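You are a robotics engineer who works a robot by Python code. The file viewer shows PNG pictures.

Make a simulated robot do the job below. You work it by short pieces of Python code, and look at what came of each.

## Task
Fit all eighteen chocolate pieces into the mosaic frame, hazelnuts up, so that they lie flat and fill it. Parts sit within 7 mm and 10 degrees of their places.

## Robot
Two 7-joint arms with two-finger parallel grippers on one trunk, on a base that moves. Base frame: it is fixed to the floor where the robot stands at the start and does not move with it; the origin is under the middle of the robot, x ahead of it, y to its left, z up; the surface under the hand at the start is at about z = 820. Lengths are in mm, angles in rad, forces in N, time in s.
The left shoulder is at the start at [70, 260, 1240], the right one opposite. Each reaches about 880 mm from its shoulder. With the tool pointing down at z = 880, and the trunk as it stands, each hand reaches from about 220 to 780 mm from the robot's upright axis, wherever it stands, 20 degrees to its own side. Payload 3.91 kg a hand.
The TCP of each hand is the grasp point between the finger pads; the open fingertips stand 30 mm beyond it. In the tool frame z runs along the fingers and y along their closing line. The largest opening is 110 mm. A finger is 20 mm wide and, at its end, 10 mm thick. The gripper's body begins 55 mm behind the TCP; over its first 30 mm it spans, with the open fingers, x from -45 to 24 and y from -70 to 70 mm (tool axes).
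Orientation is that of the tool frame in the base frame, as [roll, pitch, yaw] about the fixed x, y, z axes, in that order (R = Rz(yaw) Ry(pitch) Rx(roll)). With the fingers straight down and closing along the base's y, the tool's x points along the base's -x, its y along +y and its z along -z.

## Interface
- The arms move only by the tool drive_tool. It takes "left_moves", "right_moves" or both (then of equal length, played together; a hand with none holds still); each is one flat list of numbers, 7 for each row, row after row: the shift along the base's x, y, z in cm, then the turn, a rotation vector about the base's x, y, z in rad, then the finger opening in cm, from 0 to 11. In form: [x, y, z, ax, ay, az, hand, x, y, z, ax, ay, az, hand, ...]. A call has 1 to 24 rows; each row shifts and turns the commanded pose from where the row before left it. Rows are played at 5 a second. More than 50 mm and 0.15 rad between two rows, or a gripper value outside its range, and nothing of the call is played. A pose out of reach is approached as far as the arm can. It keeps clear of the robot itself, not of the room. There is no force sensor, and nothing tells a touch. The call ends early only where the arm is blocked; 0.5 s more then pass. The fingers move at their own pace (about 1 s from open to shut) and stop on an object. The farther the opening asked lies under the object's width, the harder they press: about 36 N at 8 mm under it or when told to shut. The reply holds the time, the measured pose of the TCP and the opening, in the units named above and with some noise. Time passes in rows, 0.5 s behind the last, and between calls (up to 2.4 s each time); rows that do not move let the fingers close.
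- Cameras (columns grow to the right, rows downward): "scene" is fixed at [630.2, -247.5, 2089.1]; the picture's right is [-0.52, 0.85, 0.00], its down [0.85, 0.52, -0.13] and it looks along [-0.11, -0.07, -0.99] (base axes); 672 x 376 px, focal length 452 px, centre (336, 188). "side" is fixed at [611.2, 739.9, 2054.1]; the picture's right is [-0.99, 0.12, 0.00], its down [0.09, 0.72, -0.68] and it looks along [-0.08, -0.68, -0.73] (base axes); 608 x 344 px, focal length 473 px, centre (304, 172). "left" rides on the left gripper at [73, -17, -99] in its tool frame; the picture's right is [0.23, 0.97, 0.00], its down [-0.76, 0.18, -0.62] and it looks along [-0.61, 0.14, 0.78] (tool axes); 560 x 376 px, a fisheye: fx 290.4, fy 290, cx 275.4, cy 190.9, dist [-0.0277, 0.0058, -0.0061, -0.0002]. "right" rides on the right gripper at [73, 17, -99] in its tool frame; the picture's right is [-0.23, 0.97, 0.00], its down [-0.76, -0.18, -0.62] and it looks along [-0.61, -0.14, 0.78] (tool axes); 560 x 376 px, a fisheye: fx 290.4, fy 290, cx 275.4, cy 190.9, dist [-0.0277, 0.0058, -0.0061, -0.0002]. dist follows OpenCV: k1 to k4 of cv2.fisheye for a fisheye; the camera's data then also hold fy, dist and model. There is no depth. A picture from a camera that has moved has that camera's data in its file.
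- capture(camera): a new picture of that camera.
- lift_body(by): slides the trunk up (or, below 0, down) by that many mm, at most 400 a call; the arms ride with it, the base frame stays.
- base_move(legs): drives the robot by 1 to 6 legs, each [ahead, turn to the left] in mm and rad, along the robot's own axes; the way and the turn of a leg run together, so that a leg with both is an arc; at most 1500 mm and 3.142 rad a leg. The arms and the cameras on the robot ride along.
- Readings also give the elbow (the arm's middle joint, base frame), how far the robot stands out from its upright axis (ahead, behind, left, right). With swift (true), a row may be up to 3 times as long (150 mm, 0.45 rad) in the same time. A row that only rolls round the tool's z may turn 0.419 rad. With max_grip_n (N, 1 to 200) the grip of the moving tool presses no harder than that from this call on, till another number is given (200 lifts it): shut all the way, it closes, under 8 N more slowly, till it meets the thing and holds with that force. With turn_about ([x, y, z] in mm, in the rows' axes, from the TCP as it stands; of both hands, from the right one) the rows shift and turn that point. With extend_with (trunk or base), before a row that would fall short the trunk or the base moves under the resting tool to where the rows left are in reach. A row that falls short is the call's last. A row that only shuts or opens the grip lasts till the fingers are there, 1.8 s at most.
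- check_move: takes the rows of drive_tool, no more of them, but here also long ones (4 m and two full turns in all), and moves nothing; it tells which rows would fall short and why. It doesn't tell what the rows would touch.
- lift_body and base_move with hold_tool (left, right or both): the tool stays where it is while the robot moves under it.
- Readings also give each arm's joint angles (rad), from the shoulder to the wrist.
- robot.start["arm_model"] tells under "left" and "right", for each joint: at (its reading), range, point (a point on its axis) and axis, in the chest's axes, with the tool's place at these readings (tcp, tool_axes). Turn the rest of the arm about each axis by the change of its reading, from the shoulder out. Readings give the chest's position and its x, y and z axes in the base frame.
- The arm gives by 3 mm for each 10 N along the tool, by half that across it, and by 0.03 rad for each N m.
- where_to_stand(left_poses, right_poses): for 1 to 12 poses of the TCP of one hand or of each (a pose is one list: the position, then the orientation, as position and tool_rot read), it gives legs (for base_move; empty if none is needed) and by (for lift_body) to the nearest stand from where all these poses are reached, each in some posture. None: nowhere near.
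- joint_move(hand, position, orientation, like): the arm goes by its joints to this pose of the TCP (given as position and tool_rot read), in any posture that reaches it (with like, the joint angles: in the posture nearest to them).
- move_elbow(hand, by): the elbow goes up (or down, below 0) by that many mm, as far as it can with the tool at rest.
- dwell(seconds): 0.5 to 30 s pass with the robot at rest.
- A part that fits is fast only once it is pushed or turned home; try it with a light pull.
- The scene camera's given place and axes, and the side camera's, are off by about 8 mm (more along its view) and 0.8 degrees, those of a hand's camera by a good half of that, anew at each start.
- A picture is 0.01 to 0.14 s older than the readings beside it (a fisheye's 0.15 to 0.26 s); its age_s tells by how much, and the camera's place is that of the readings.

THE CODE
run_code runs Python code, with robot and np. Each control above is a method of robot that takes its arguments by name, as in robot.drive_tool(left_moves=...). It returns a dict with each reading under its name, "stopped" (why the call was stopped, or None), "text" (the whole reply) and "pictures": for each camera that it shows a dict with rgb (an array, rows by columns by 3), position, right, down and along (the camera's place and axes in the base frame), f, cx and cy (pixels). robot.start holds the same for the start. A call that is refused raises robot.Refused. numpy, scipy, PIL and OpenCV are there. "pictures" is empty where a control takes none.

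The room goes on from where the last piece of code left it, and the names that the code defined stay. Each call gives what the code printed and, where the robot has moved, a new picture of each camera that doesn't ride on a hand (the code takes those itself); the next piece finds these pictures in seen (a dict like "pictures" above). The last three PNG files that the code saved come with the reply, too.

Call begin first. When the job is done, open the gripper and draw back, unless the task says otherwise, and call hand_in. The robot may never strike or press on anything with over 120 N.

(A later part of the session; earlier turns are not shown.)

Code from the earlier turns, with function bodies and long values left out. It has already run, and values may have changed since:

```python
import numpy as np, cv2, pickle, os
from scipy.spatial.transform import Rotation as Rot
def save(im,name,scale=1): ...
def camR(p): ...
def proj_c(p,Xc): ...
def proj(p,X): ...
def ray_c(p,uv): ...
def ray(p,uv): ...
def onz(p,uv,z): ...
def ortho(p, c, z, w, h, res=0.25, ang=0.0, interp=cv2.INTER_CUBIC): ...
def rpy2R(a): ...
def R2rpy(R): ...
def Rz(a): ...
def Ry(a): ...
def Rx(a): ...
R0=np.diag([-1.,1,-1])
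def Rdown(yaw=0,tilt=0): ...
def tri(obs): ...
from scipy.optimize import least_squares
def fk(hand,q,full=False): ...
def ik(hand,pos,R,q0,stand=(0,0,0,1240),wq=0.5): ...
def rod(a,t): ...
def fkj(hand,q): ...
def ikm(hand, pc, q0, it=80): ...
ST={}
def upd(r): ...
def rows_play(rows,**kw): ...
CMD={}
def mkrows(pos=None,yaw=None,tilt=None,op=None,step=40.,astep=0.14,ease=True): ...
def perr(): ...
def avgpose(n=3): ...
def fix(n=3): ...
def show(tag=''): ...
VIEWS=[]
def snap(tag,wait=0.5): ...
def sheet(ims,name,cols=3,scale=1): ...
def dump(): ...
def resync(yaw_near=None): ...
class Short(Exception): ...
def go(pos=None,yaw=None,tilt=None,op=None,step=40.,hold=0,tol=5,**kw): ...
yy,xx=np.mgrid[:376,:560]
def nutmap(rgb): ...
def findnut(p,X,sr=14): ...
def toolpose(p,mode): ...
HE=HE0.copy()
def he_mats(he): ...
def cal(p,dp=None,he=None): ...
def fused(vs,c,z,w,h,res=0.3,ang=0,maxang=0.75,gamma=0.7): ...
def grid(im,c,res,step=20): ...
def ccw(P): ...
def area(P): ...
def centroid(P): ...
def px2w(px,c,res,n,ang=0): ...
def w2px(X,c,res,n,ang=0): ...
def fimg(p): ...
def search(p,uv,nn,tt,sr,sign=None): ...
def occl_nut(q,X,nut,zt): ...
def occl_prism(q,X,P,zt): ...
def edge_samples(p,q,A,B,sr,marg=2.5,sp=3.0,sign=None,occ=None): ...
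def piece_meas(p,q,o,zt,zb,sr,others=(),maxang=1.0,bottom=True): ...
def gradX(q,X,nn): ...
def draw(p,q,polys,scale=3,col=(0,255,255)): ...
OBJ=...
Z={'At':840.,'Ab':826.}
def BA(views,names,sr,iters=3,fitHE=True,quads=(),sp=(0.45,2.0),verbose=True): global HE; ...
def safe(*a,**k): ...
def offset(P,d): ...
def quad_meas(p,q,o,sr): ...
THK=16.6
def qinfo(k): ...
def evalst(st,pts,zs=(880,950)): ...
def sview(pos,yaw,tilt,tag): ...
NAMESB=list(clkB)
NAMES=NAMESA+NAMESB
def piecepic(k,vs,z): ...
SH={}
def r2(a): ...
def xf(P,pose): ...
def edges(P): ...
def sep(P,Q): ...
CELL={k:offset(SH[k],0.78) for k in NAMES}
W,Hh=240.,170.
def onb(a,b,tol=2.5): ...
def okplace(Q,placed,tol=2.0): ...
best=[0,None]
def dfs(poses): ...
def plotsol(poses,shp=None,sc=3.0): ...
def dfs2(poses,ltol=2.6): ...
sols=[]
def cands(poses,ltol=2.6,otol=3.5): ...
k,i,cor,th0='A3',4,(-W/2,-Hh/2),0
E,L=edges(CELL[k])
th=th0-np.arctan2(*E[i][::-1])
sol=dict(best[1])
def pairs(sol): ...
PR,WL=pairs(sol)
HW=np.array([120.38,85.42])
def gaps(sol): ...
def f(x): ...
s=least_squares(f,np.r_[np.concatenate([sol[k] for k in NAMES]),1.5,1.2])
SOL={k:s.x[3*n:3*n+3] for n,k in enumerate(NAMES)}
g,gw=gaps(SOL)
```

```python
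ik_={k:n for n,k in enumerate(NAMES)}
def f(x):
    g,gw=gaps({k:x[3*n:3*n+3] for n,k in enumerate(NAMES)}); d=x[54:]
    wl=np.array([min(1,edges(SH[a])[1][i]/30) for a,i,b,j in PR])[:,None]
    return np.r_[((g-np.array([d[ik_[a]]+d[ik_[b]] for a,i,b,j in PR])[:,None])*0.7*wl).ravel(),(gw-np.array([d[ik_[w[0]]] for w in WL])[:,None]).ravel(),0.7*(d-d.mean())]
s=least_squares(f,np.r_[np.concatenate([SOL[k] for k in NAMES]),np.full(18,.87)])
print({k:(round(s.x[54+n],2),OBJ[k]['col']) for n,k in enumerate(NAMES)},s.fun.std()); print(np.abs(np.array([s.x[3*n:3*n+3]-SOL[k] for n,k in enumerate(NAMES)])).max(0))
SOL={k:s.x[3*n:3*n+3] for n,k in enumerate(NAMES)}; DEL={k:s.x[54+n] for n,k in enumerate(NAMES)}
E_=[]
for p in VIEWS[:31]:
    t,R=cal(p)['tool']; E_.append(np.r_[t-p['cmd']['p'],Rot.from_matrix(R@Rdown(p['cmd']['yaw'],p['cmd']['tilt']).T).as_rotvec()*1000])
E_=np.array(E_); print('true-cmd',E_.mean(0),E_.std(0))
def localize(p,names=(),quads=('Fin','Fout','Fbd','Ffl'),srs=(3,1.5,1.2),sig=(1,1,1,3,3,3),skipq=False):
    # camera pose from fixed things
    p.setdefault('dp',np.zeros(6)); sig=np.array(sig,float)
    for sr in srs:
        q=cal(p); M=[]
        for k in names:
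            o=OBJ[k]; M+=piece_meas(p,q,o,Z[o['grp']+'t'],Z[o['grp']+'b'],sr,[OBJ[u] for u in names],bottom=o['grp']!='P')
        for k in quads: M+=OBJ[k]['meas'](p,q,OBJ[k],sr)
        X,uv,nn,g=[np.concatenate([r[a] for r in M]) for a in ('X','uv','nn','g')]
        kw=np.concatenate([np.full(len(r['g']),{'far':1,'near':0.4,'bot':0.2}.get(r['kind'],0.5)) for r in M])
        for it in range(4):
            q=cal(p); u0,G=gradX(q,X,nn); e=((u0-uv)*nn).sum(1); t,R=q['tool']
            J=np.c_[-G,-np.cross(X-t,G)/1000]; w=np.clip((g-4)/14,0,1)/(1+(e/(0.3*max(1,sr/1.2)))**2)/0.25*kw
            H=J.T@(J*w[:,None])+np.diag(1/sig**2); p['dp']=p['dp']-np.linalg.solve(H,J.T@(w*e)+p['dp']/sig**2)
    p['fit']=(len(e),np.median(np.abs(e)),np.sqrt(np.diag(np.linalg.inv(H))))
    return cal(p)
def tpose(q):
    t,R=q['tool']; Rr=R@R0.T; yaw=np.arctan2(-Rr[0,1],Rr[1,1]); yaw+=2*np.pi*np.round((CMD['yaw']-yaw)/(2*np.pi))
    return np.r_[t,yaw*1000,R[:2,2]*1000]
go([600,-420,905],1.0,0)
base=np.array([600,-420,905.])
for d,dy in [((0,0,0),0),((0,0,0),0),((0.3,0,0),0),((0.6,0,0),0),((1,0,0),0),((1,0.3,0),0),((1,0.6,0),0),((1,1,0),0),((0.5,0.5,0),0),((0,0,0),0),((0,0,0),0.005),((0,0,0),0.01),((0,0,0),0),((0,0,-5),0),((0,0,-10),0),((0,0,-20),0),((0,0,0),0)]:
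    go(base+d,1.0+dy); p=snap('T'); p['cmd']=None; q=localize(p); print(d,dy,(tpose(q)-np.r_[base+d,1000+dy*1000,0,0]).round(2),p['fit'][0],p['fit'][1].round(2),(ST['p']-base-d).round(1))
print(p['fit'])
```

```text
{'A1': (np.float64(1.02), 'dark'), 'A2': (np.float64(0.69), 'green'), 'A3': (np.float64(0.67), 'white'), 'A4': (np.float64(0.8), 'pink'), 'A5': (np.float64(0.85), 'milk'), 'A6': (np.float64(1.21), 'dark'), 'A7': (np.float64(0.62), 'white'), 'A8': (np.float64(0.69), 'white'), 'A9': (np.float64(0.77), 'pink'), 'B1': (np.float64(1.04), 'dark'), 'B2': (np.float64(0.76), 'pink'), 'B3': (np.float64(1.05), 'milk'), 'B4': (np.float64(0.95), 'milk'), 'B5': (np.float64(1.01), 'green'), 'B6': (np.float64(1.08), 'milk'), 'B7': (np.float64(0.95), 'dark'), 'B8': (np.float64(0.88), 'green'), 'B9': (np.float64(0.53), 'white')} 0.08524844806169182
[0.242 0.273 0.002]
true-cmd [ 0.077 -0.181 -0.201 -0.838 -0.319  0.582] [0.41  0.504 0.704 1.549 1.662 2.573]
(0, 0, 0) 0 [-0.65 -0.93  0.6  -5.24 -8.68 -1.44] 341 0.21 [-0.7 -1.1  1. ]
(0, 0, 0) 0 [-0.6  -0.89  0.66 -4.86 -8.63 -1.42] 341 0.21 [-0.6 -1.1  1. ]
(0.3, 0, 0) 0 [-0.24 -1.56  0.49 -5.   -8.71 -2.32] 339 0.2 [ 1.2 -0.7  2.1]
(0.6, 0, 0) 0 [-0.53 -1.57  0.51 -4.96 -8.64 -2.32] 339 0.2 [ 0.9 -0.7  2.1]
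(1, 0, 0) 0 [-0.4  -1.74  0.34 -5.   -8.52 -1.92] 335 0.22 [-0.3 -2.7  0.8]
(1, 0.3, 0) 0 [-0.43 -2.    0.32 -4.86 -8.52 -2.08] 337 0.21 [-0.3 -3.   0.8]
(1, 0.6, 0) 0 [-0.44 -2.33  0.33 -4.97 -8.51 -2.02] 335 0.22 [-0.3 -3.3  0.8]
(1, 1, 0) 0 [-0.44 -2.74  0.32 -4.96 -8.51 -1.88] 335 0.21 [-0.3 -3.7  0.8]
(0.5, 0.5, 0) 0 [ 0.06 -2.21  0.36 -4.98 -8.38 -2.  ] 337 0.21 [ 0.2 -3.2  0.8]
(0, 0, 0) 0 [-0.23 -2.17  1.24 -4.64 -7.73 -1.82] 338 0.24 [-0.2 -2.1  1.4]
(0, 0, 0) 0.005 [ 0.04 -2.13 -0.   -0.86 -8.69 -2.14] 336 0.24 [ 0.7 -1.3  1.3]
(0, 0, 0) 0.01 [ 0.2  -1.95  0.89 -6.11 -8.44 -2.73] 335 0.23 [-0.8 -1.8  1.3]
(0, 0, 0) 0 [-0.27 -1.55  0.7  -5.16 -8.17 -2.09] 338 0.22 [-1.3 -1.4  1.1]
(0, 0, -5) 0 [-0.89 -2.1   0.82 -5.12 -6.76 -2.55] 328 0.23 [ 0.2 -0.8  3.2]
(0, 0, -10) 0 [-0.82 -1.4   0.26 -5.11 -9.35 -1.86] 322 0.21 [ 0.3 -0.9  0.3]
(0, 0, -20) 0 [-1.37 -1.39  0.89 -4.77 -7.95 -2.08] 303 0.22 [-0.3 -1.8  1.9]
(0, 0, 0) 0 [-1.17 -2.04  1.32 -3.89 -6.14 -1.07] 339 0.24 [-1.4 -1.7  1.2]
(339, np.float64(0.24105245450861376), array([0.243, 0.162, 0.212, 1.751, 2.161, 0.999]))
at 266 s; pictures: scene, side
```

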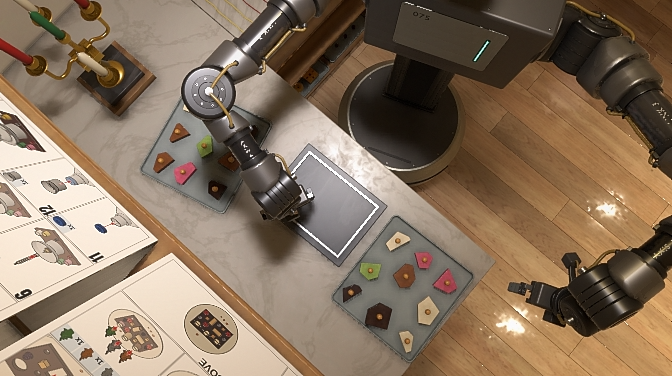

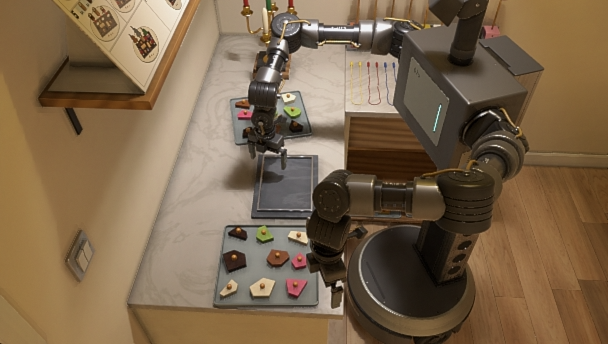

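```python
go([640,-130+-380,930],1.0,0)
go([700,-420,930],0.9,0)
FV={}
for op in (110,36,14):
    go(op=op,hold=2); FV[op]=snap('G'); FV[op]['cmd']=None; print(ST['o'])
Tc,Rc=he_mats(HE); print(Tc)
def toolproj(X): return proj_c(VIEWS[0],(np.asarray(X,float)-Tc)@Rc)
ims=[]
for op,p in FV.items():
    im=cv2.resize((255*(p['rgb']/255.)**0.6).astype(np.uint8),None,fx=3,fy=3,interpolation=cv2.INTER_CUBIC)
    for sg in (1,-1):
        y=sg*p['op']/2
        for a,b in [((10,y,-40),(10,y,30)),((10,y,30),(-10,y,30)),((-10,y,30),(-10,y,-40)),((10,y,30),(10,y+sg*10,30))]:
            uv=(toolproj(np.linspace(a,b,10))+.5)*3-.5; cv2.polylines(im,[np.round(uv*16).astype(np.int32)],False,(0,255,255),1,cv2.LINE_AA,4)
    ims.append(im)
save(ims[0][300:900,200:1600],'a.png'); save(np.concatenate([ims[1][300:950,450:1250],ims[2][300:950,450:1250]],1),'b.png')
```

```text
109.9
35.8
13.7
[ 75.571  16.401 -92.991]
at 274 s; pictures: scene, side, a.png, b.png
```

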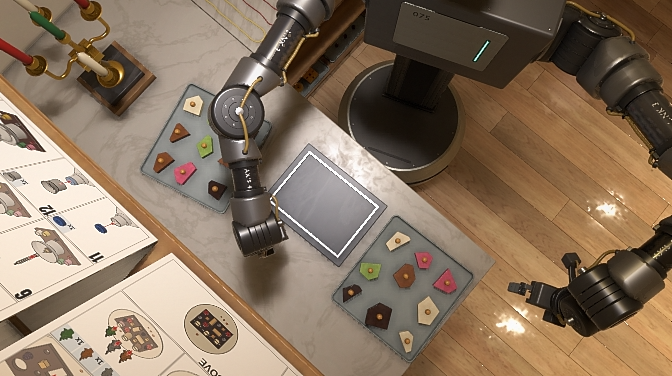

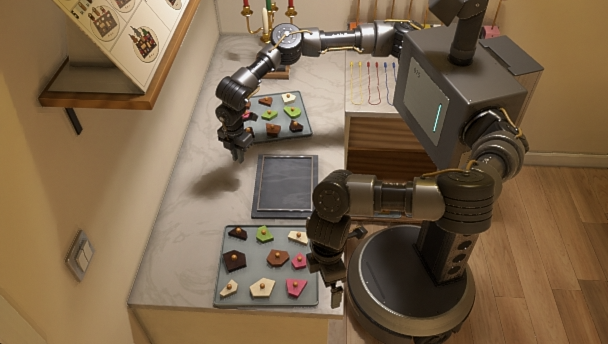

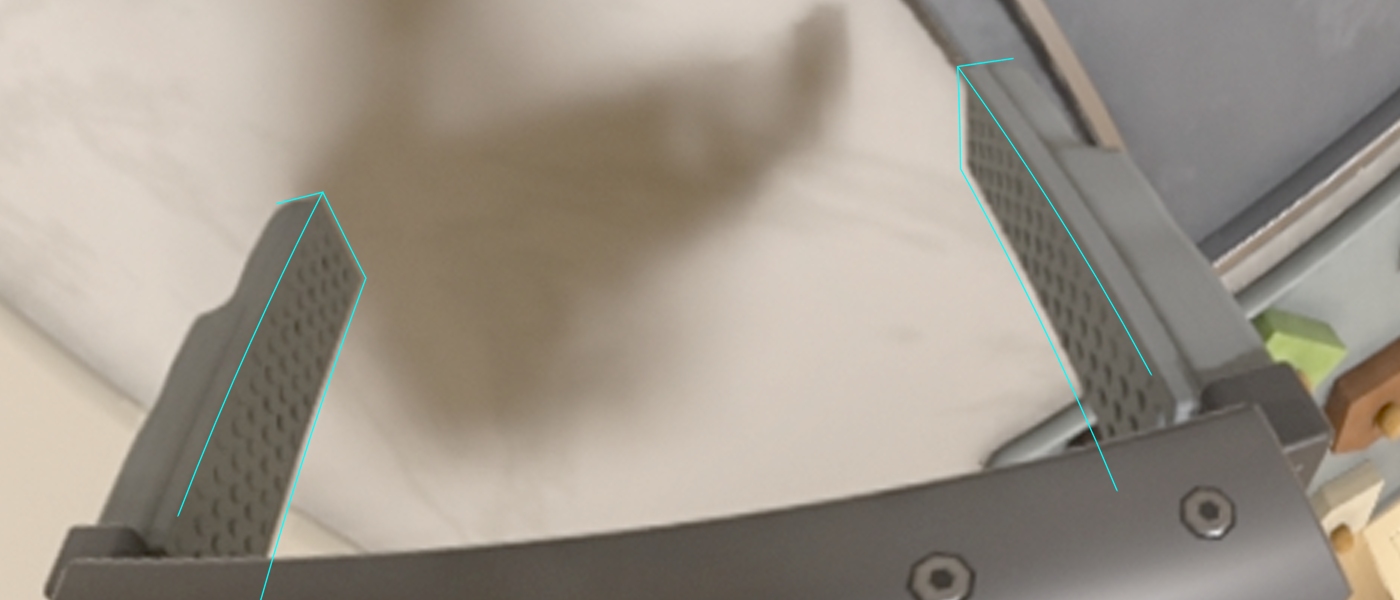

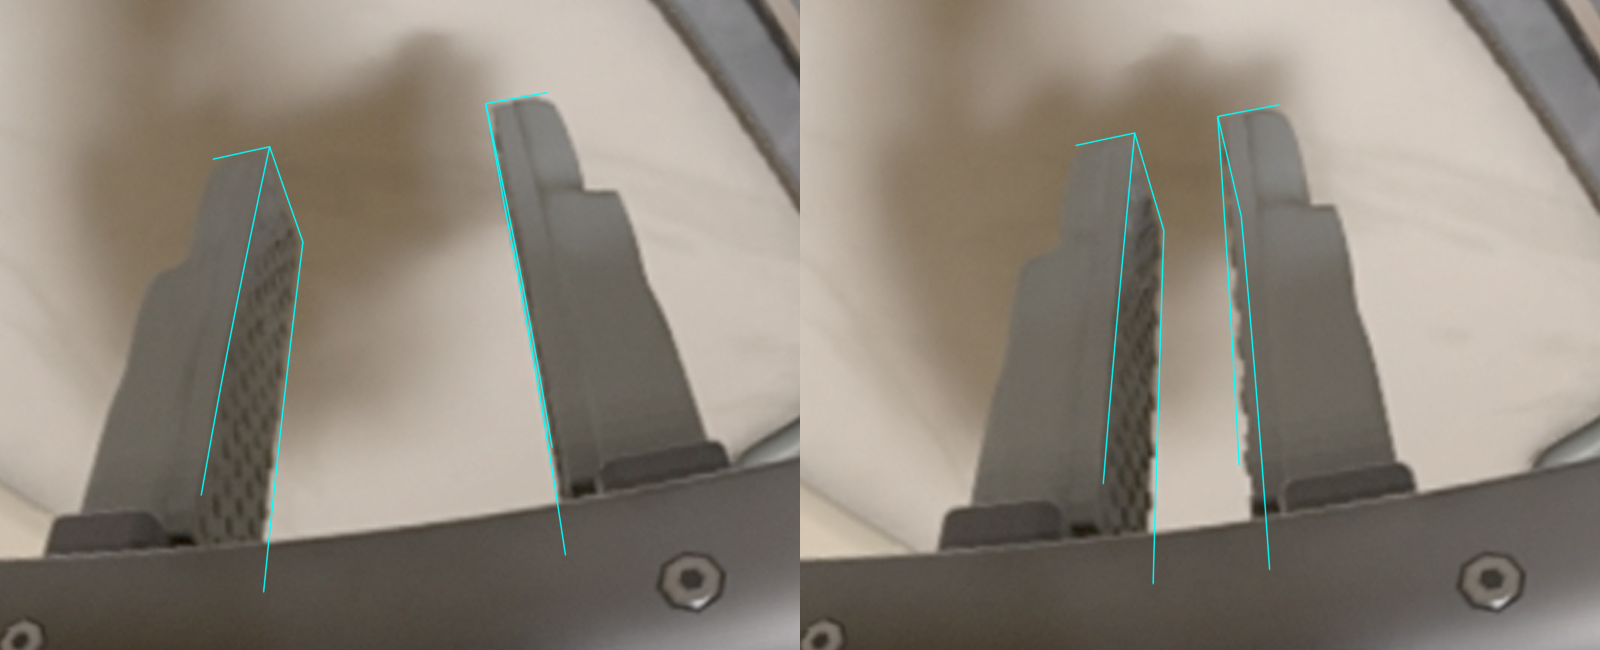

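```python
lib4=r'''
BODY=np.zeros((376,560),np.uint8)
cv2.fillPoly(BODY,[np.array([(0,376),(60,330),(84,282),(280,268),(430,239),(492,232),(520,295),(560,376)],np.int32)],1)
BODY[np.hypot(xx-275.4,yy-190.9)>300]=1; BODY[:3]=1;BODY[:,:3]=1;BODY[:,-3:]=1
def hullmask(m,uv):
    cv2.fillConvexPoly(m,cv2.convexHull(np.round(np.clip(uv,-2000,2000)).astype(np.int32)),1)
def gripmask(op):
    m=BODY.copy()
    for sg in (1,-1):
        for (x0,x1,y0,y1,z0,z1) in ((-10.5,10.5,-0.5,11,8,30.3),(-10.5,10.5,-0.5,16.5,-20,9),(-10.5,12,-0.5,17,-52,-20),(-12,15,0,20,-58,-42)):
            hullmask(m,toolproj([(x,sg*(op/2+y),z) for x in (x0,x1) for y in (y0,y1) for z in (z0,z1)]))
    return cv2.dilate(m,np.ones((7,7),np.uint8))
def pic(tag,wait=0.5):
    p=snap(tag,wait); p['cmd']=None; p['mask']=gripmask(p['op']); p['dp']=np.zeros(6); return p
def pverts(k,t,R,z=0): return np.c_[SH[k],np.full(len(SH[k]),float(z))]@R.T+t
def piecemask(q,k,t,R):
    m=np.zeros((376,560),np.uint8); V=np.r_[pverts(k,t,R),pverts(k,t,R,-THK)]
    V=np.r_[V,(V+np.roll(V,1,0))/2]; hullmask(m,proj(q,V)); return cv2.dilate(m,np.ones((9,9),np.uint8))
def fit_piece(p,q,k,t,R,sig=(3,3,0.01,0.01,0.01,100),srs=(4,2,1.2),others=(),bottom=True):
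    # t: top centroid, R: orientation (world); returns refined t,R,info
    sig=np.array(sig,float); d=np.zeros(6); t0=np.array(t,float); R0_=R; c=q['position']; n=len(SH[k])
    for sr in srs:
        t=t0+d[:3]; R=Rot.from_rotvec(d[3:]/1000).as_matrix()@R0_
        T=pverts(k,t,R); B=pverts(k,t,R,-THK); M=[]
        def occ(X):
            m=occl_nut(q,X,t[:2],t[2])
            for u in others:
                if np.linalg.norm(u['nut']-t[:2])<90:
                    zt=Z[u['grp']+'t']; m|=occl_nut(q,X,u['nut'],zt)|occl_prism(q,X,u['poly'],zt)
            return m
        for i in range(n):
            j=(i+1)%n; e=T[j]-T[i]; nrm=np.cross(e,R[:,2]); nrm/=np.linalg.norm(nrm); m=(T[i]+T[j])/2
            dd=nrm@(c-m); h=R[:,2]@(c-m); wpx=dd/h*THK*290/np.linalg.norm(m-c)*np.cos(np.arctan2(dd,h))
            todo=[('far',T,sr)] if wpx<0.2 else ([('near',T,min(sr,wpx/2))]+([('bot',B,min(sr,wpx/2))] if bottom else []) if wpx>4 else [])
            for kind,V,s_ in todo:
                r=edge_samples(p,q,V[i],V[j],s_,marg=1.5,sp=2.0,occ=occ)
                if r is not None: r.update(kind=kind,i=i); M.append(r)
        if not M: return t,R,dict(n=0,inl=0,sd=np.full(6,99.),mad=9,H=np.zeros((6,6)))
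        X,uv,nn,g=[np.concatenate([r[a] for r in M]) for a in ('X','uv','nn','g')]
        kw=np.concatenate([np.full(len(r['g']),{'far':1,'near':0.5,'bot':0.3}[r['kind']]) for r in M]); Xl=(X-t)@R
        for it in range(5):
            t=t0+d[:3]; R=Rot.from_rotvec(d[3:]/1000).as_matrix()@R0_; X=Xl@R.T+t
            u0,G=gradX(q,X,nn); e=((u0-uv)*nn).sum(1)
            J=np.c_[G,np.cross(X-t,G)/1000]; w=np.clip((g-3)/12,0,1)/(1+(e/(0.35*max(1,sr/1.2)**1.5))**2)/0.25*kw
            H0=J.T@(J*w[:,None]); H=H0+np.diag(1/sig**2); d=d-np.linalg.solve(H,J.T@(w*e)+d/sig**2)
    t=t0+d[:3]; R=Rot.from_rotvec(d[3:]/1000).as_matrix()@R0_
    return t,R,dict(n=len(e),inl=float(np.mean((np.abs(e)<0.6)&(g>4))),mad=float(np.median(np.abs(e[g>4]))) if (g>4).any() else 9,sd=np.sqrt(np.diag(np.linalg.inv(H))),d=d,H=H0)
def yawof(R): return np.arctan2(R[1,0]-R[0,1],R[0,0]+R[1,1])
def wrap(a): return (a+np.pi)%(2*np.pi)-np.pi
def setpose(k,xy,th,grp=None):
    o=OBJ[k]; o['nut']=np.array(xy[:2],float); o['th']=th; o['poly']=xf(SH[k],np.r_[xy[:2],th])
    if grp: o['grp']=grp
def grp(g): return [k for k in NAMES if OBJ[k]['grp']==g]
def overlay(p,q,held=None,extra=(),scale=3):
    pl=[(OBJ[k]['poly'],Z[OBJ[k]['grp']+'t']) for k in NAMES if OBJ[k]['grp']!='H' and np.linalg.norm(OBJ[k]['nut']-q['position'][:2])<250]+[(OBJ['Fin']['poly'],Z['Fr'])]+list(extra)
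    im=draw(p,q,pl,scale)
    if held is not None:
        k,t,R=held
        for z in (0,-THK):
            V=pverts(k,t,R,z); pts=np.concatenate([np.linspace(V[i],V[(i+1)%len(V)],12) for i in range(len(V))])
            cv2.polylines(im,[np.round(((proj(q,pts)+.5)*scale-.5)*16).astype(np.int32)],True,(255,255,0),1,cv2.LINE_AA,4)
    return im
def fin(i): return 'n%d inl%.2f mad%.2f'%(i['n'],i['inl'],i['mad'])
'''
open('lib4.py','w').write(lib4); exec(lib4)
THK=16.4
for k in NAMES: OBJ[k]['th']=0.0
Z.update(Pb=835.2,Pt=835.2+THK)
P=OBJ['Fin']['poly']; FC=P.mean(0); fa=np.radians(81.62)
def target(k,sol=None):
    v=(sol or SOL)[k]; return np.r_[FC+r2(fa)@v[:2],wrap(v[2]+fa)]
def choose_yaw(k,pick_rng,place_rng,pref=None):
    T=target(k); dth=wrap(T[2]-OBJ[k]['th']); best=None
    dirc=np.arctan2(*(FC-T[:2])[::-1]) if pref is None else pref
    for yp in np.arange(pick_rng[0],pick_rng[1],0.05):
        for m in (-1,0,1):
            yl=yp+dth+2*np.pi*m
            if place_rng[0]<=yl<=place_rng[1]:
                sc=np.cos(yl+np.pi-dirc)-0.03*abs(yl-yp)-0.03*abs(yp-2.8)
                if best is None or sc>best[0]: best=(sc,yp,yl)
    return best
for k in NAMESB: print(k,OBJ[k]['nut'].round(0),target(k).round(2),np.round(choose_yaw(k,(2.8,4.8) if OBJ[k]['nut'][1]<-780 else (0.3,4.8),(0.5,5.4)),2))
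# remove the constant yaw offset between my book-keeping and the robot
rows_play([[0.05,0.06,0,0,0,0.005,3.6]]); CMD['op']=36
def look_at(k,yaw,z=915):
    o=OBJ[k]; g=o['grp']; go([*o['nut'],z],yaw,0,36); p=pic('pick')
    q=localize(p,[u for u in grp(g) if u!=k],()) if len(grp(g))>3 else cal(p)
    t,R,i=fit_piece(p,q,k,np.r_[o['nut'],Z[g+'t']],Rz(o['th']),others=[OBJ[u] for u in grp(g) if u!=k])
    print('look',k,'dp',p['dp'].round(1),'moved',i['d'][[0,1,5]].round(2),fin(i),'tool-cmd',(tpose(q)-np.r_[CMD['p'],CMD['yaw']*1000,0,0]).round(1))
    return p,q,t,R,i
k='B4'; _,yp,yl=choose_yaw(k,(0.3,4.8),(0.5,5.4))
go([620,-560,940],(yp+CMD['yaw'])/2,0)
p,q,t,R,i=look_at(k,yp); save(overlay(p,q,(k,t,R))[:850],'d.png')
```

```text
B1 [ 663. -636.] [ 577.71 -409.52   -0.96] [0.01 4.75 3.79]
B2 [ 669. -740.] [ 554.22 -374.18    1.38] [0.93 3.8  5.18]
B3 [ 673. -811.] [ 476.73 -336.23    1.76] [-0.16  2.8   4.56]
B4 [ 569. -641.] [ 472.14 -441.07    0.25] [0.96 3.75 4.  ]
B5 [ 574. -729.] [ 513.49 -319.46   -0.81] [0.97 3.05 2.24]
B6 [ 580. -817.] [ 607.9  -385.49   -1.13] [-0.57  2.8   1.67]
B7 [ 479. -646.] [ 516.73 -365.55    2.04] [0.9  1.55 3.59]
B8 [ 481. -735.] [ 519.61 -429.94   -1.03] [0.68 4.75 3.72]
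B9 [ 489. -824.] [ 475.33 -390.19    2.83] [-0.85  4.75  1.3 ]
look B4 dp [-0.1  0.5  0.5  1.8 -0.8 -0. ] moved [-0.03  0.2   6.09] n148 inl0.90 mad0.16 tool-cmd [-0.4 -1.6  1.7 -1.3  3.9  1.5]
at 281 s; pictures: scene, side, d.png
```

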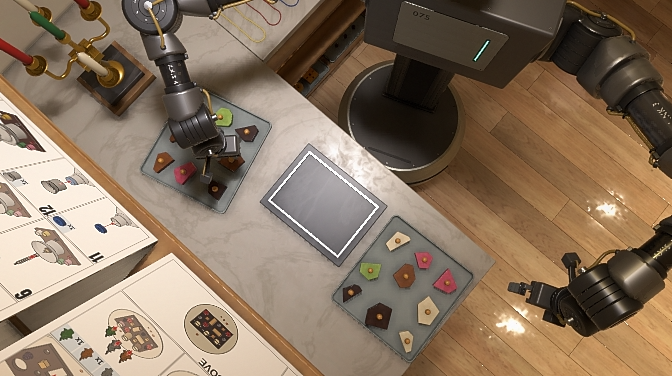

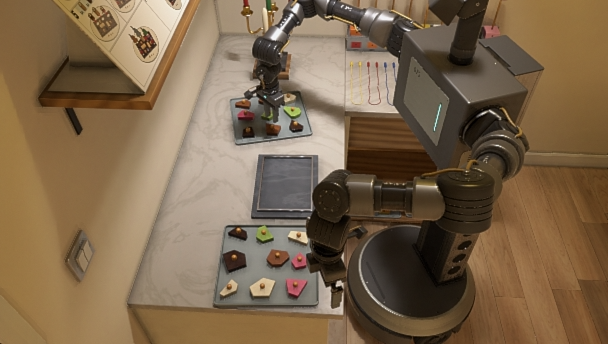

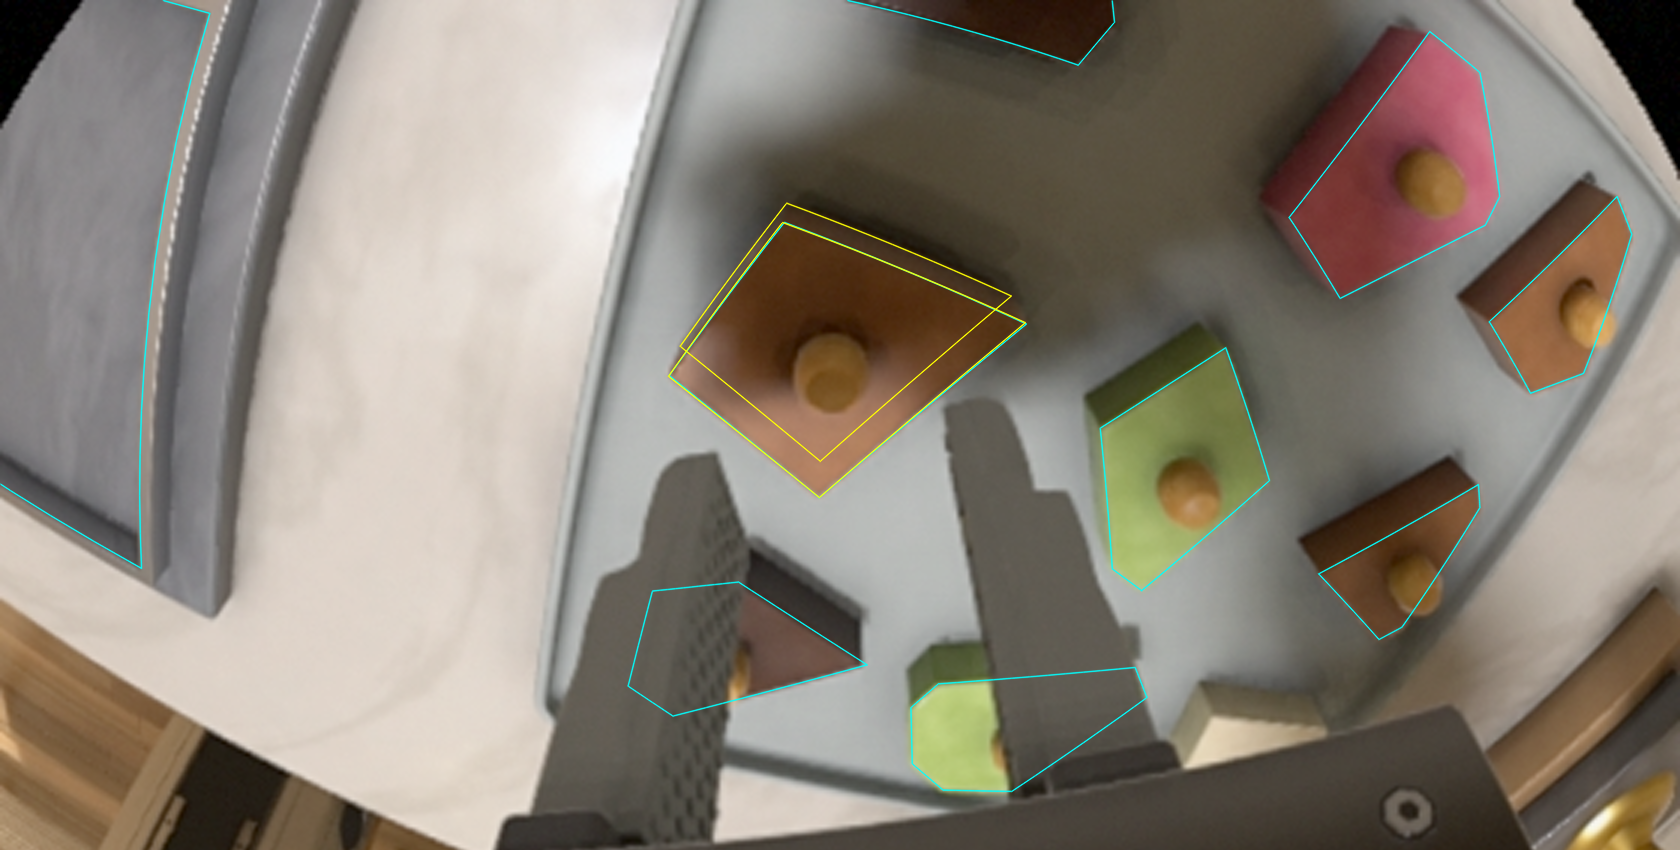

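```python
HOLD={}
def see_tray(k,tag='pick',**kw):
    o=OBJ[k]; g=o['grp']; p=pic(tag); oth=[u for u in grp(g) if u!=k]
    q=localize(p,oth,()) if oth else cal(p)
    t,R,i=fit_piece(p,q,k,np.r_[o['nut'],Z[g+'t']],Rz(o['th']),others=[OBJ[u] for u in oth],**kw)
    return p,q,t,R,i
def rel(q,t,R):
    tt,Rt=q['tool']; return Rt.T@(t-tt),Rt.T@R
def absp(q,tr,Rr):
    tt,Rt=q['tool']; return tt+Rt@tr,Rt@Rr
def grab(k,q,t,GZ=2.5):
    o=OBJ[k]; g=o['grp']; zt=Z[g+'t']
    for z in (zt+30+GZ+10,zt+30+GZ):
        e=np.r_[t[:2],CMD['p'][2]]-q['tool'][0] if z>zt+30+GZ+1 else np.r_[t[:2],zprev]-q['tool'][0]
        if z>zt+30+GZ+1: cz=CMD['p'][2]; 
        zc=CMD['p'][2]+(z-(cz if z>zt+30+GZ+1 else zprev))
        go([*(CMD['p'][:2]+0.8*e[:2]),zc+0.5*e[2]],step=20); zprev=z
        p,q,t,R,i=see_tray(k); tr,Rr=rel(q,t,R); print('  nut in tool',tr.round(2),fin(i))
    if np.abs(tr[:2]).max()>3 or not 31<tr[2]<35: raise RuntimeError('not centred')
    go(op=0,max_grip_n=12); p,q,t,R,i=see_tray(k,'held'); tr,Rr=rel(q,t,R); print('  gripped',ST['o'],'nut in tool',tr.round(2),'turned',i['d'][5].round(1),fin(i),i['sd'].round(2))
    HOLD.update(k=k,tr=tr,Rr=Rr,tr0=tr.copy(),Rr0=Rr.copy(),g=g)
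    return p,q,t,R
def see_held(p,q,sig=(1.5,1.5,0.3,8,8,40),upd_=True,srs=(3,1.5,1.2),bottom=True):
    k=HOLD['k']; t,R=absp(q,HOLD['tr'],HOLD['Rr']); t,R,i=fit_piece(p,q,k,t,R,sig=sig,srs=srs,bottom=bottom)
    tr,Rr=rel(q,t,R); i['dt']=tr-HOLD['tr']; i['dr']=Rot.from_matrix(Rr@HOLD['Rr'].T).as_rotvec()*1000
    if upd_: HOLD.update(tr=tr,Rr=Rr)
    return t,R,i
p,q,t,R=grab(k,q,t); a=overlay(p,q,(k,t,R))[100:800,400:1300]
go(CMD['p']+[0,0,25],step=12); p=pic('held'); q=cal(p); t,R,i=see_held(p,q,sig=(2,2,2,50,50,50),upd_=False); print(ST['o'],i['dt'],i['dr'],i['sd'],fin(i))
save(np.concatenate([a,overlay(p,q,(k,t,R))[100:800,400:1300]],1),'d.png')
```

```text
nut in tool [-0.25 -0.72 43.13] n203 inl0.84 mad0.15
  nut in tool [ 0.43 -0.21 32.31] n198 inl0.82 mad0.18
  gripped 14.0 nut in tool [ 0.61 -0.07 31.86] turned 9.5 n197 inl0.85 mad0.25 [0.07 0.06 0.01 0.01 0.01 2.73]
14.0 [-0.393  0.001  0.866] [-8.872 12.482  4.829] [0.108 0.061 0.227 5.221 5.505 3.165] n196 inl0.93 mad0.17
at 288 s; pictures: scene, side, d.png
```

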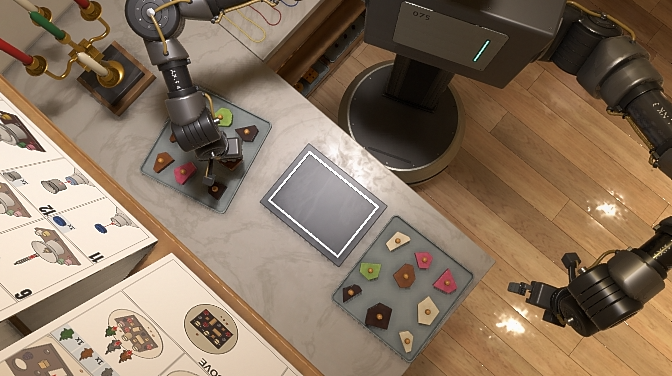

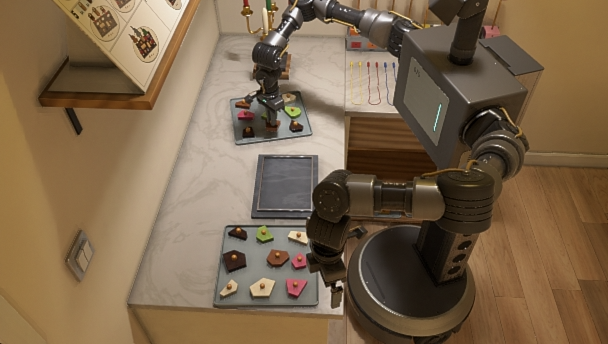

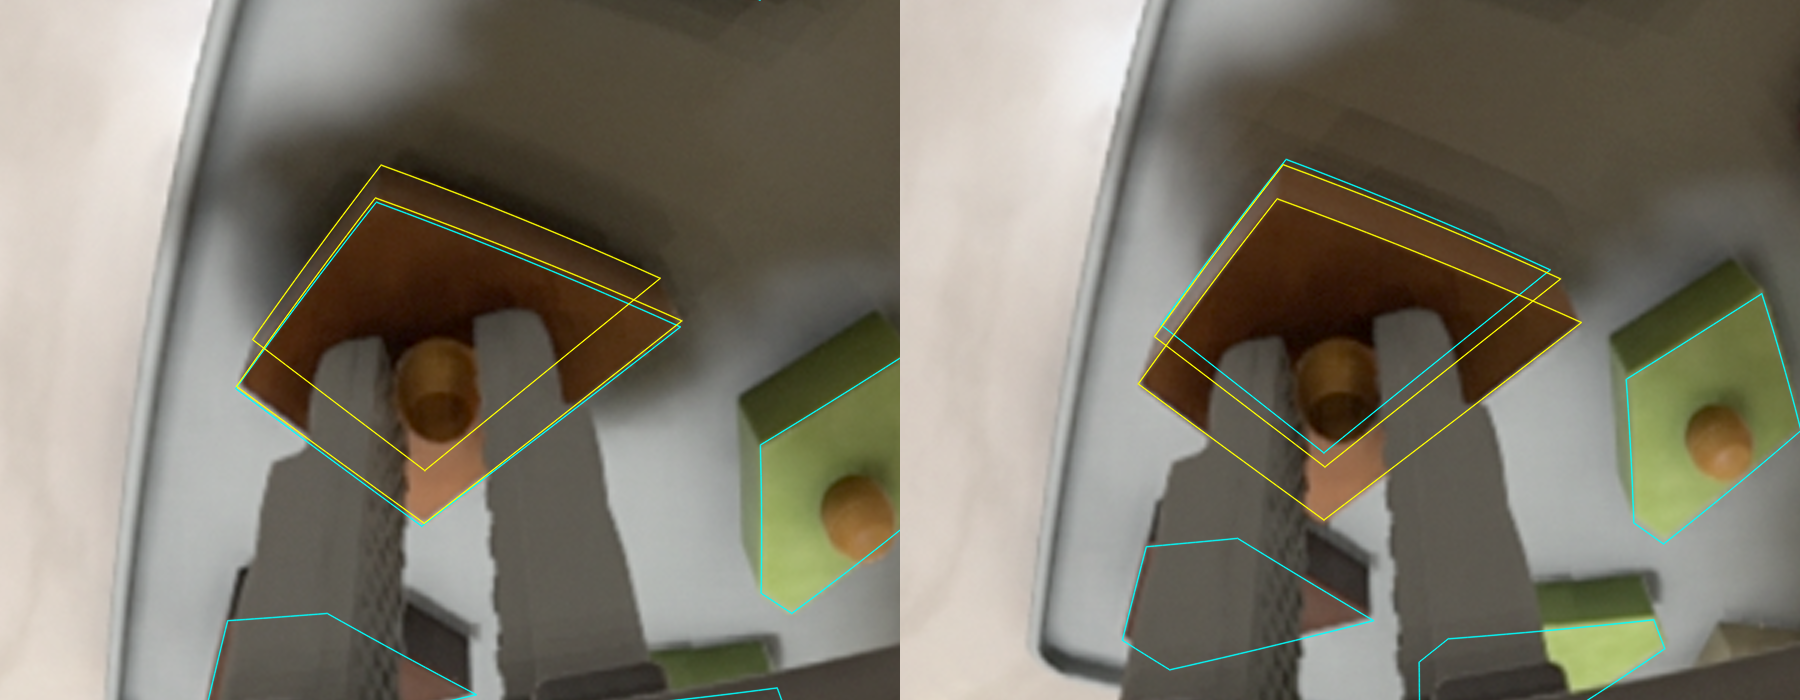

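```python
lib5=r'''
from scipy.optimize import minimize
TRUE={k:offset(SH[k],DEL[k]-0.85) for k in NAMES}
def clear(k,pose,detail=False,among=None):
    Q=xf(TRUE[k],np.array(pose)); c={}
    F=(Q-FC)@r2(fa)
    for nm,d,s in (('+L',0,1),('-L',0,-1),('+S',1,1),('-S',1,-1)): c[nm]=HW[d]-(s*F[:,d]).max()
    for u in (grp('P') if among is None else among):
        if u!=k and np.linalg.norm(OBJ[u]['nut']-pose[:2])<95: c[u]=sep(Q,xf(TRUE[u],np.r_[OBJ[u]['nut'],OBJ[u]['th']]))
    if detail: return {a:round(float(b),2) for a,b in c.items() if b<6}
    return np.array(list(c.values()))
def inspose(k,T,cap=2.8):
    def cost(x):
        c=clear(k,T+x*[1,1,0.03]); return np.log(np.exp(-4*c).sum()+np.exp(-4*cap))/4+0.004*(x[0]**2+x[1]**2+2*x[2]**2)
    s=minimize(cost,np.zeros(3),method='Nelder-Mead',options=dict(initial_simplex=np.r_[np.zeros((1,3)),np.eye(3)*0.7],xatol=0.02,fatol=1e-4))
    return T+s.x*[1,1,0.03]
def meas(upd_=True,sig=(1,1,0.05,2,2,40)):
    k=HOLD['k']; p=pic('place'); q=cal(p); t,R=absp(q,HOLD['tr'],HOLD['Rr']); m0=p['mask']
    p['mask']=m0|piecemask(q,k,t,R); p['inframe']=[OBJ[u] for u in grp('P')]
    q=localize(p,grp('P'),srs=(3,1.5,1.2) if len(grp('P'))<4 else (2.2,1.3,1.0)); p['mask']=m0
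    t,R,i=see_held(p,q,sig=sig,upd_=upd_,srs=(2,1.2))
    m=dict(p=p,q=q,t=t,R=R,i=i,pose=np.r_[t[:2],yawof(R)]); HOLD['m']=m; return m
def report(m,G,tag=''):
    k=HOLD['k']; e=m['pose']-G; e[2]=wrap(e[2])*1000; i=m['i']; p=m['p']
    print('  %s bottom%+.1f err(%.2f %.2f %.0f) clr%.2f | cam n%d mad%.2f sd%.2f | held %s d(%.2f %.2f %.0f) tilt(%.0f %.0f) op%.1f'%(tag,m['t'][2]-Z['Pt'],*e,clear(k,m['pose']).min(),p['fit'][0],p['fit'][1],p['fit'][2][:2].max(),fin(i),*i['dt'][:2],i['dr'][2],*(m['R'][:2,2]*1000),p['op']))
def step(m,G,h,gain=0.9,hold=0):
    # h: wanted height of the piece's underside over the frame's floor
    e=G-m['pose']; e[2]=wrap(e[2]); dz=Z['Pt']+h-m['t'][2]
    go(CMD['p']+np.r_[gain*e[:2],dz],CMD['yaw']+gain*e[2],step=10,hold=hold)
def carry(k,yl,G,h=50):
    OBJ[k]['grp']='H'
    go([*CMD['p'][:2],940],step=25)
    Rt=Rdown(yl); th=yawof(Rt@HOLD['Rr']); yl=yl+wrap(G[2]-th); Rt=Rdown(yl)
    pos=np.r_[G[:2],Z['Pt']+h]-Rt@HOLD['tr']
    go([pos[0],pos[1],940],yl,0,step=30); go(pos,step=15)
'''
open('lib5.py','w').write(lib5); exec(lib5)
HOLD['tr']=HOLD['tr']+np.array([-0.25,0,0.5])
T=target(k); G=inspose(k,T); print(T,G,clear(k,G,True))
carry(k,yl,G,h=40); m=meas(); report(m,G)
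for h in (32,25,19,15):
    step(m,G,h); m=meas(); report(m,G)
save(overlay(m['p'],m['q'],(k,m['t'],m['R']))[:900],'d.png')
```

```text
[ 472.142 -441.07     0.254] [ 475.511 -438.618    0.251] {'-L': 3.75, '+S': 3.73}
   bottom+41.1 err(-0.63 -1.64 -7) clr1.78 | cam n291 mad0.17 sd0.28 | held n197 inl0.88 mad0.23 d(-0.03 -0.00 7) tilt(-1 -3) op14.0
   bottom+32.1 err(-0.10 -0.63 3) clr3.03 | cam n294 mad0.19 sd0.25 | held n197 inl0.89 mad0.27 d(0.01 0.03 -1) tilt(-2 -3) op14.0
   bottom+25.6 err(0.68 0.02 1) clr3.85 | cam n300 mad0.20 sd0.24 | held n197 inl0.88 mad0.24 d(-0.00 0.01 2) tilt(-3 -4) op14.0
   bottom+18.3 err(-0.31 -0.02 3) clr3.49 | cam n317 mad0.20 sd0.22 | held n197 inl0.88 mad0.22 d(0.07 0.08 -2) tilt(-5 -5) op14.0
   bottom+15.4 err(0.06 0.09 -6) clr3.64 | cam n320 mad0.21 sd0.22 | held n197 inl0.86 mad0.23 d(0.03 -0.00 -0) tilt(-4 -5) op14.0
at 297 s; pictures: scene, side, d.png
```

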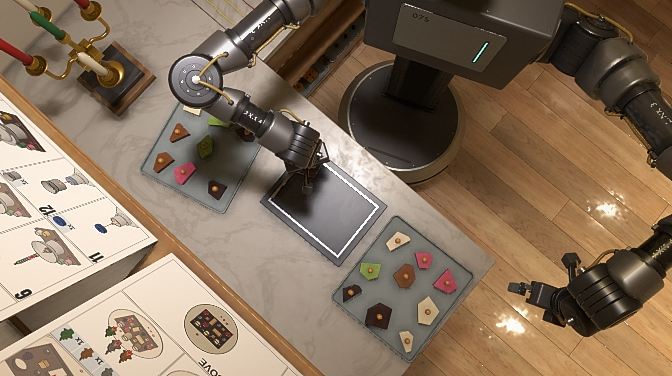

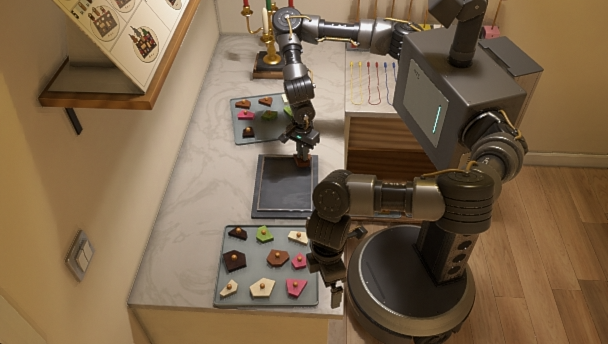

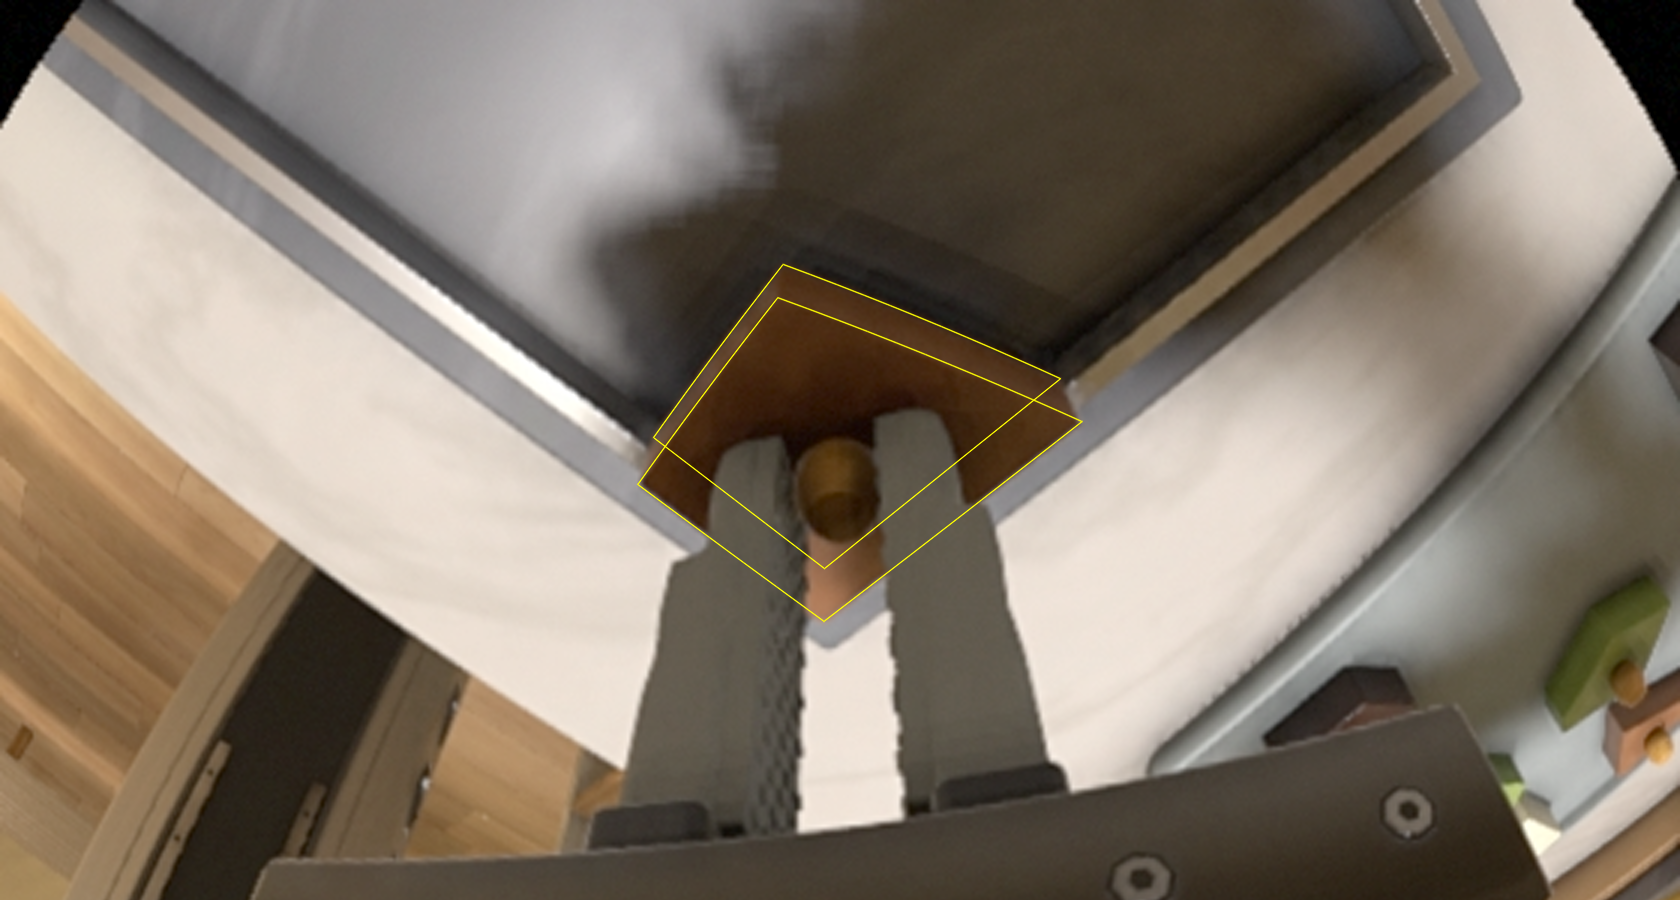

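```python
def lgap(Pa,i,Pb,j):
    e=Pb[(j+1)%len(Pb)]-Pb[j]; e=e/np.hypot(*e); n=np.array([e[1],-e[0]]); return [n@(Pa[i]-Pb[j]),n@(Pa[(i+1)%len(Pa)]-Pb[j])]
def tolay(k):
    o=OBJ[k]; return np.r_[(o['nut']-FC)@r2(fa),wrap(o['th']-fa)]
def planlayout(order,verbose=True):
    fixed={k:tolay(k) for k in grp('P')}; rest=[k for k in order if k not in fixed]; n=len(rest); sc=np.array([1,1,0.03])
    rank={k:-1 for k in fixed}; rank.update({k:i for i,k in enumerate(rest)})
    PRs=[(a,i,b,j) for a,i,b,j in PR if rank[a]>rank[b]]
    def ev(x):
        F=dict(fixed); I={}
        for m,k in enumerate(rest): F[k]=SOL[k]+x[6*m:6*m+3]*sc; I[k]=F[k]+x[6*m+3:6*m+6]*sc
        PF={k:xf(TRUE[k],v) for k,v in F.items()}; PI={k:xf(TRUE[k],v) for k,v in I.items()}
        gf=[];gi=[];own=[];wf=[]
        for a,i,b,j in PRs:
            fl=edges(TRUE[a])[1][i]<edges(TRUE[b])[1][j]
            gf+=lgap(PF[a],i,PF[b],j) if fl else lgap(PF[b],j,PF[a],i); gi+=lgap(PI[a],i,PF[b],j) if fl else lgap(PF[b],j,PI[a],i); own+=[a,a]
        for k,i,d,s in WL:
            if k in fixed: continue
            for v in (i,(i+1)%len(PF[k])): wf.append(HW[d]-s*PF[k][v][d]); gi.append(HW[d]-s*PI[k][v][d]); own.append(k)
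        return np.r_[gf,wf,gi],len(gf),len(wf),own,F,I
    g0,nf,nw,own,_,_=ev(np.zeros(6*n)); A=np.stack([(ev(np.eye(6*n)[c]*0.1)[0]-g0)/0.1 for c in range(6*n)],1)
    lim=np.r_[np.full(nf,1.2),np.full(nw,0.65),np.full(len(own),2.6)]; wt=np.r_[np.full(nf+nw,4.),np.ones(len(own))]; reg=np.tile([.12,.12,.5,.1,.1,.5],n)
    s=least_squares(lambda x:np.r_[wt*np.maximum(0,lim-g0-A@x),reg*x],np.zeros(6*n),jac=lambda x:np.r_[-(wt*(lim-g0-A@x>0))[:,None]*A,np.diag(reg)])
    g,_,_,_,F,I=ev(s.x); gi=g[nf+nw:]; cl={k:round(float(min([9]+[v for v,o in zip(gi,own) if o==k])),1) for k in rest}
    if verbose: print(round(s.cost,2),cl,'max shift',max(np.linalg.norm(F[k][:2]-SOL[k][:2]) for k in rest).round(2),'minfinal',g[:nf].min().round(2) if nf else None)
    return F,I,s.cost
OB=['B4','B8','B9','B7','B3','B5','B2','B1','B6']
for oa in (['A3','A9','A1','A7','A4','A6','A2','A8','A5'],['A9','A3','A1','A7','A4','A6','A2','A8','A5'],['A3','A9','A7','A1','A6','A2','A8','A4','A5'],['A3','A9','A1','A7','A4','A2','A5','A8','A6'],['A3','A9','A1','A7','A2','A4','A5','A6','A8'],['A3','A9','A1','A7','A2','A6','A8','A5','A4'],['A3','A9','A1','A7','A2','A8','A6','A4','A5'],['A3','A9','A1','A7','A2','A4','A6','A8','A5']):
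    print(oa,end=' '); planlayout(OB+oa)
planlayout(['B4','B8','B9','B7','B3','B5','B2','A9','A3','A1','A7','A4','A2','A5','A6','A8','B1','B6']);
```

```text
['A3', 'A9', 'A1', 'A7', 'A4', 'A6', 'A2', 'A8', 'A5'] 11.48 {'B4': 2.6, 'B8': 2.6, 'B9': 2.5, 'B7': 2.6, 'B3': 2.5, 'B5': 2.6, 'B2': 2.6, 'B1': 2.6, 'B6': 1.9, 'A3': 1.4, 'A9': 1.8, 'A1': 2.6, 'A7': 2.5, 'A4': 2.5, 'A6': 2.6, 'A2': 1.6, 'A8': 1.6, 'A5': 1.8} max shift 2.05 minfinal 1.12
['A9', 'A3', 'A1', 'A7', 'A4', 'A6', 'A2', 'A8', 'A5'] 10.76 {'B4': 2.6, 'B8': 2.6, 'B9': 2.5, 'B7': 2.6, 'B3': 2.5, 'B5': 2.6, 'B2': 2.6, 'B1': 2.6, 'B6': 1.9, 'A9': 2.1, 'A3': 1.5, 'A1': 2.6, 'A7': 2.5, 'A4': 2.5, 'A6': 2.6, 'A2': 1.6, 'A8': 1.6, 'A5': 1.8} max shift 2.15 minfinal 1.12
['A3', 'A9', 'A7', 'A1', 'A6', 'A2', 'A8', 'A4', 'A5'] 14.87 {'B4': 2.6, 'B8': 2.6, 'B9': 2.5, 'B7': 2.6, 'B3': 2.4, 'B5': 2.6, 'B2': 2.6, 'B1': 2.6, 'B6': 1.8, 'A3': 1.4, 'A9': 1.7, 'A7': 2.6, 'A1': 1.6, 'A6': 2.6, 'A2': 1.7, 'A8': 1.6, 'A4': 2.1, 'A5': 1.8} max shift 1.94 minfinal 1.1
['A3', 'A9', 'A1', 'A7', 'A4', 'A2', 'A5', 'A8', 'A6'] 12.64 {'B4': 2.6, 'B8': 2.6, 'B9': 2.5, 'B7': 2.6, 'B3': 2.5, 'B5': 2.6, 'B2': 2.6, 'B1': 2.6, 'B6': 2.0, 'A3': 1.4, 'A9': 1.8, 'A1': 2.6, 'A7': 2.5, 'A4': 2.5, 'A2': 2.5, 'A5': 2.4, 'A8': 1.5, 'A6': 1.3} max shift 2.21 minfinal 1.1
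['A3', 'A9', 'A1', 'A7', 'A2', 'A4', 'A5', 'A6', 'A8'] 13.41 {'B4': 2.6, 'B8': 2.6, 'B9': 2.5, 'B7': 2.6, 'B3': 2.4, 'B5': 2.6, 'B2': 2.6, 'B1': 2.6, 'B6': 1.8, 'A3': 1.4, 'A9': 1.7, 'A1': 2.6, 'A7': 2.5, 'A2': 2.6, 'A4': 2.0, 'A5': 2.4, 'A6': 1.4, 'A8': 1.4} max shift 2.05 minfinal 1.11
['A3', 'A9', 'A1', 'A7', 'A2', 'A6', 'A8', 'A5', 'A4'] 11.23 {'B4': 2.6, 'B8': 2.6, 'B9': 2.5, 'B7': 2.6, 'B3': 2.4, 'B5': 2.6, 'B2': 2.6, 'B1': 2.6, 'B6': 1.9, 'A3': 1.4, 'A9': 1.7, 'A1': 2.6, 'A7': 2.5, 'A2': 2.6, 'A6': 2.3, 'A8': 1.6, 'A5': 1.8, 'A4': 2.0} max shift 1.98 minfinal 1.13
['A3', 'A9', 'A1', 'A7', 'A2', 'A8', 'A6', 'A4', 'A5'] 14.31 {'B4': 2.6, 'B8': 2.6, 'B9': 2.5, 'B7': 2.6, 'B3': 2.4, 'B5': 2.6, 'B2': 2.6, 'B1': 2.6, 'B6': 1.8, 'A3': 1.2, 'A9': 1.7, 'A1': 2.6, 'A7': 2.5, 'A2': 2.6, 'A8': 2.6, 'A6': 1.3, 'A4': 1.9, 'A5': 2.0} max shift 1.74 minfinal 1.07
['A3', 'A9', 'A1', 'A7', 'A2', 'A4', 'A6', 'A8', 'A5'] 11.17 {'B4': 2.6, 'B8': 2.6, 'B9': 2.5, 'B7': 2.6, 'B3': 2.4, 'B5': 2.6, 'B2': 2.6, 'B1': 2.6, 'B6': 1.9, 'A3': 1.4, 'A9': 1.7, 'A1': 2.6, 'A7': 2.5, 'A2': 2.6, 'A4': 1.9, 'A6': 2.3, 'A8': 1.6, 'A5': 1.9} max shift 2.01 minfinal 1.12
6.97 {'B4': 2.6, 'B8': 2.6, 'B9': 2.5, 'B7': 2.6, 'B3': 2.5, 'B5': 2.6, 'B2': 2.6, 'A9': 2.6, 'A3': 2.4, 'A1': 2.6, 'A7': 2.5, 'A4': 2.5, 'A2': 2.5, 'A5': 2.4, 'A6': 1.5, 'A8': 1.7, 'B1': 2.5, 'B6': 1.7} max shift 1.76 minfinal 1.13
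at 297 s; pictures: none, as the robot has not moved
```

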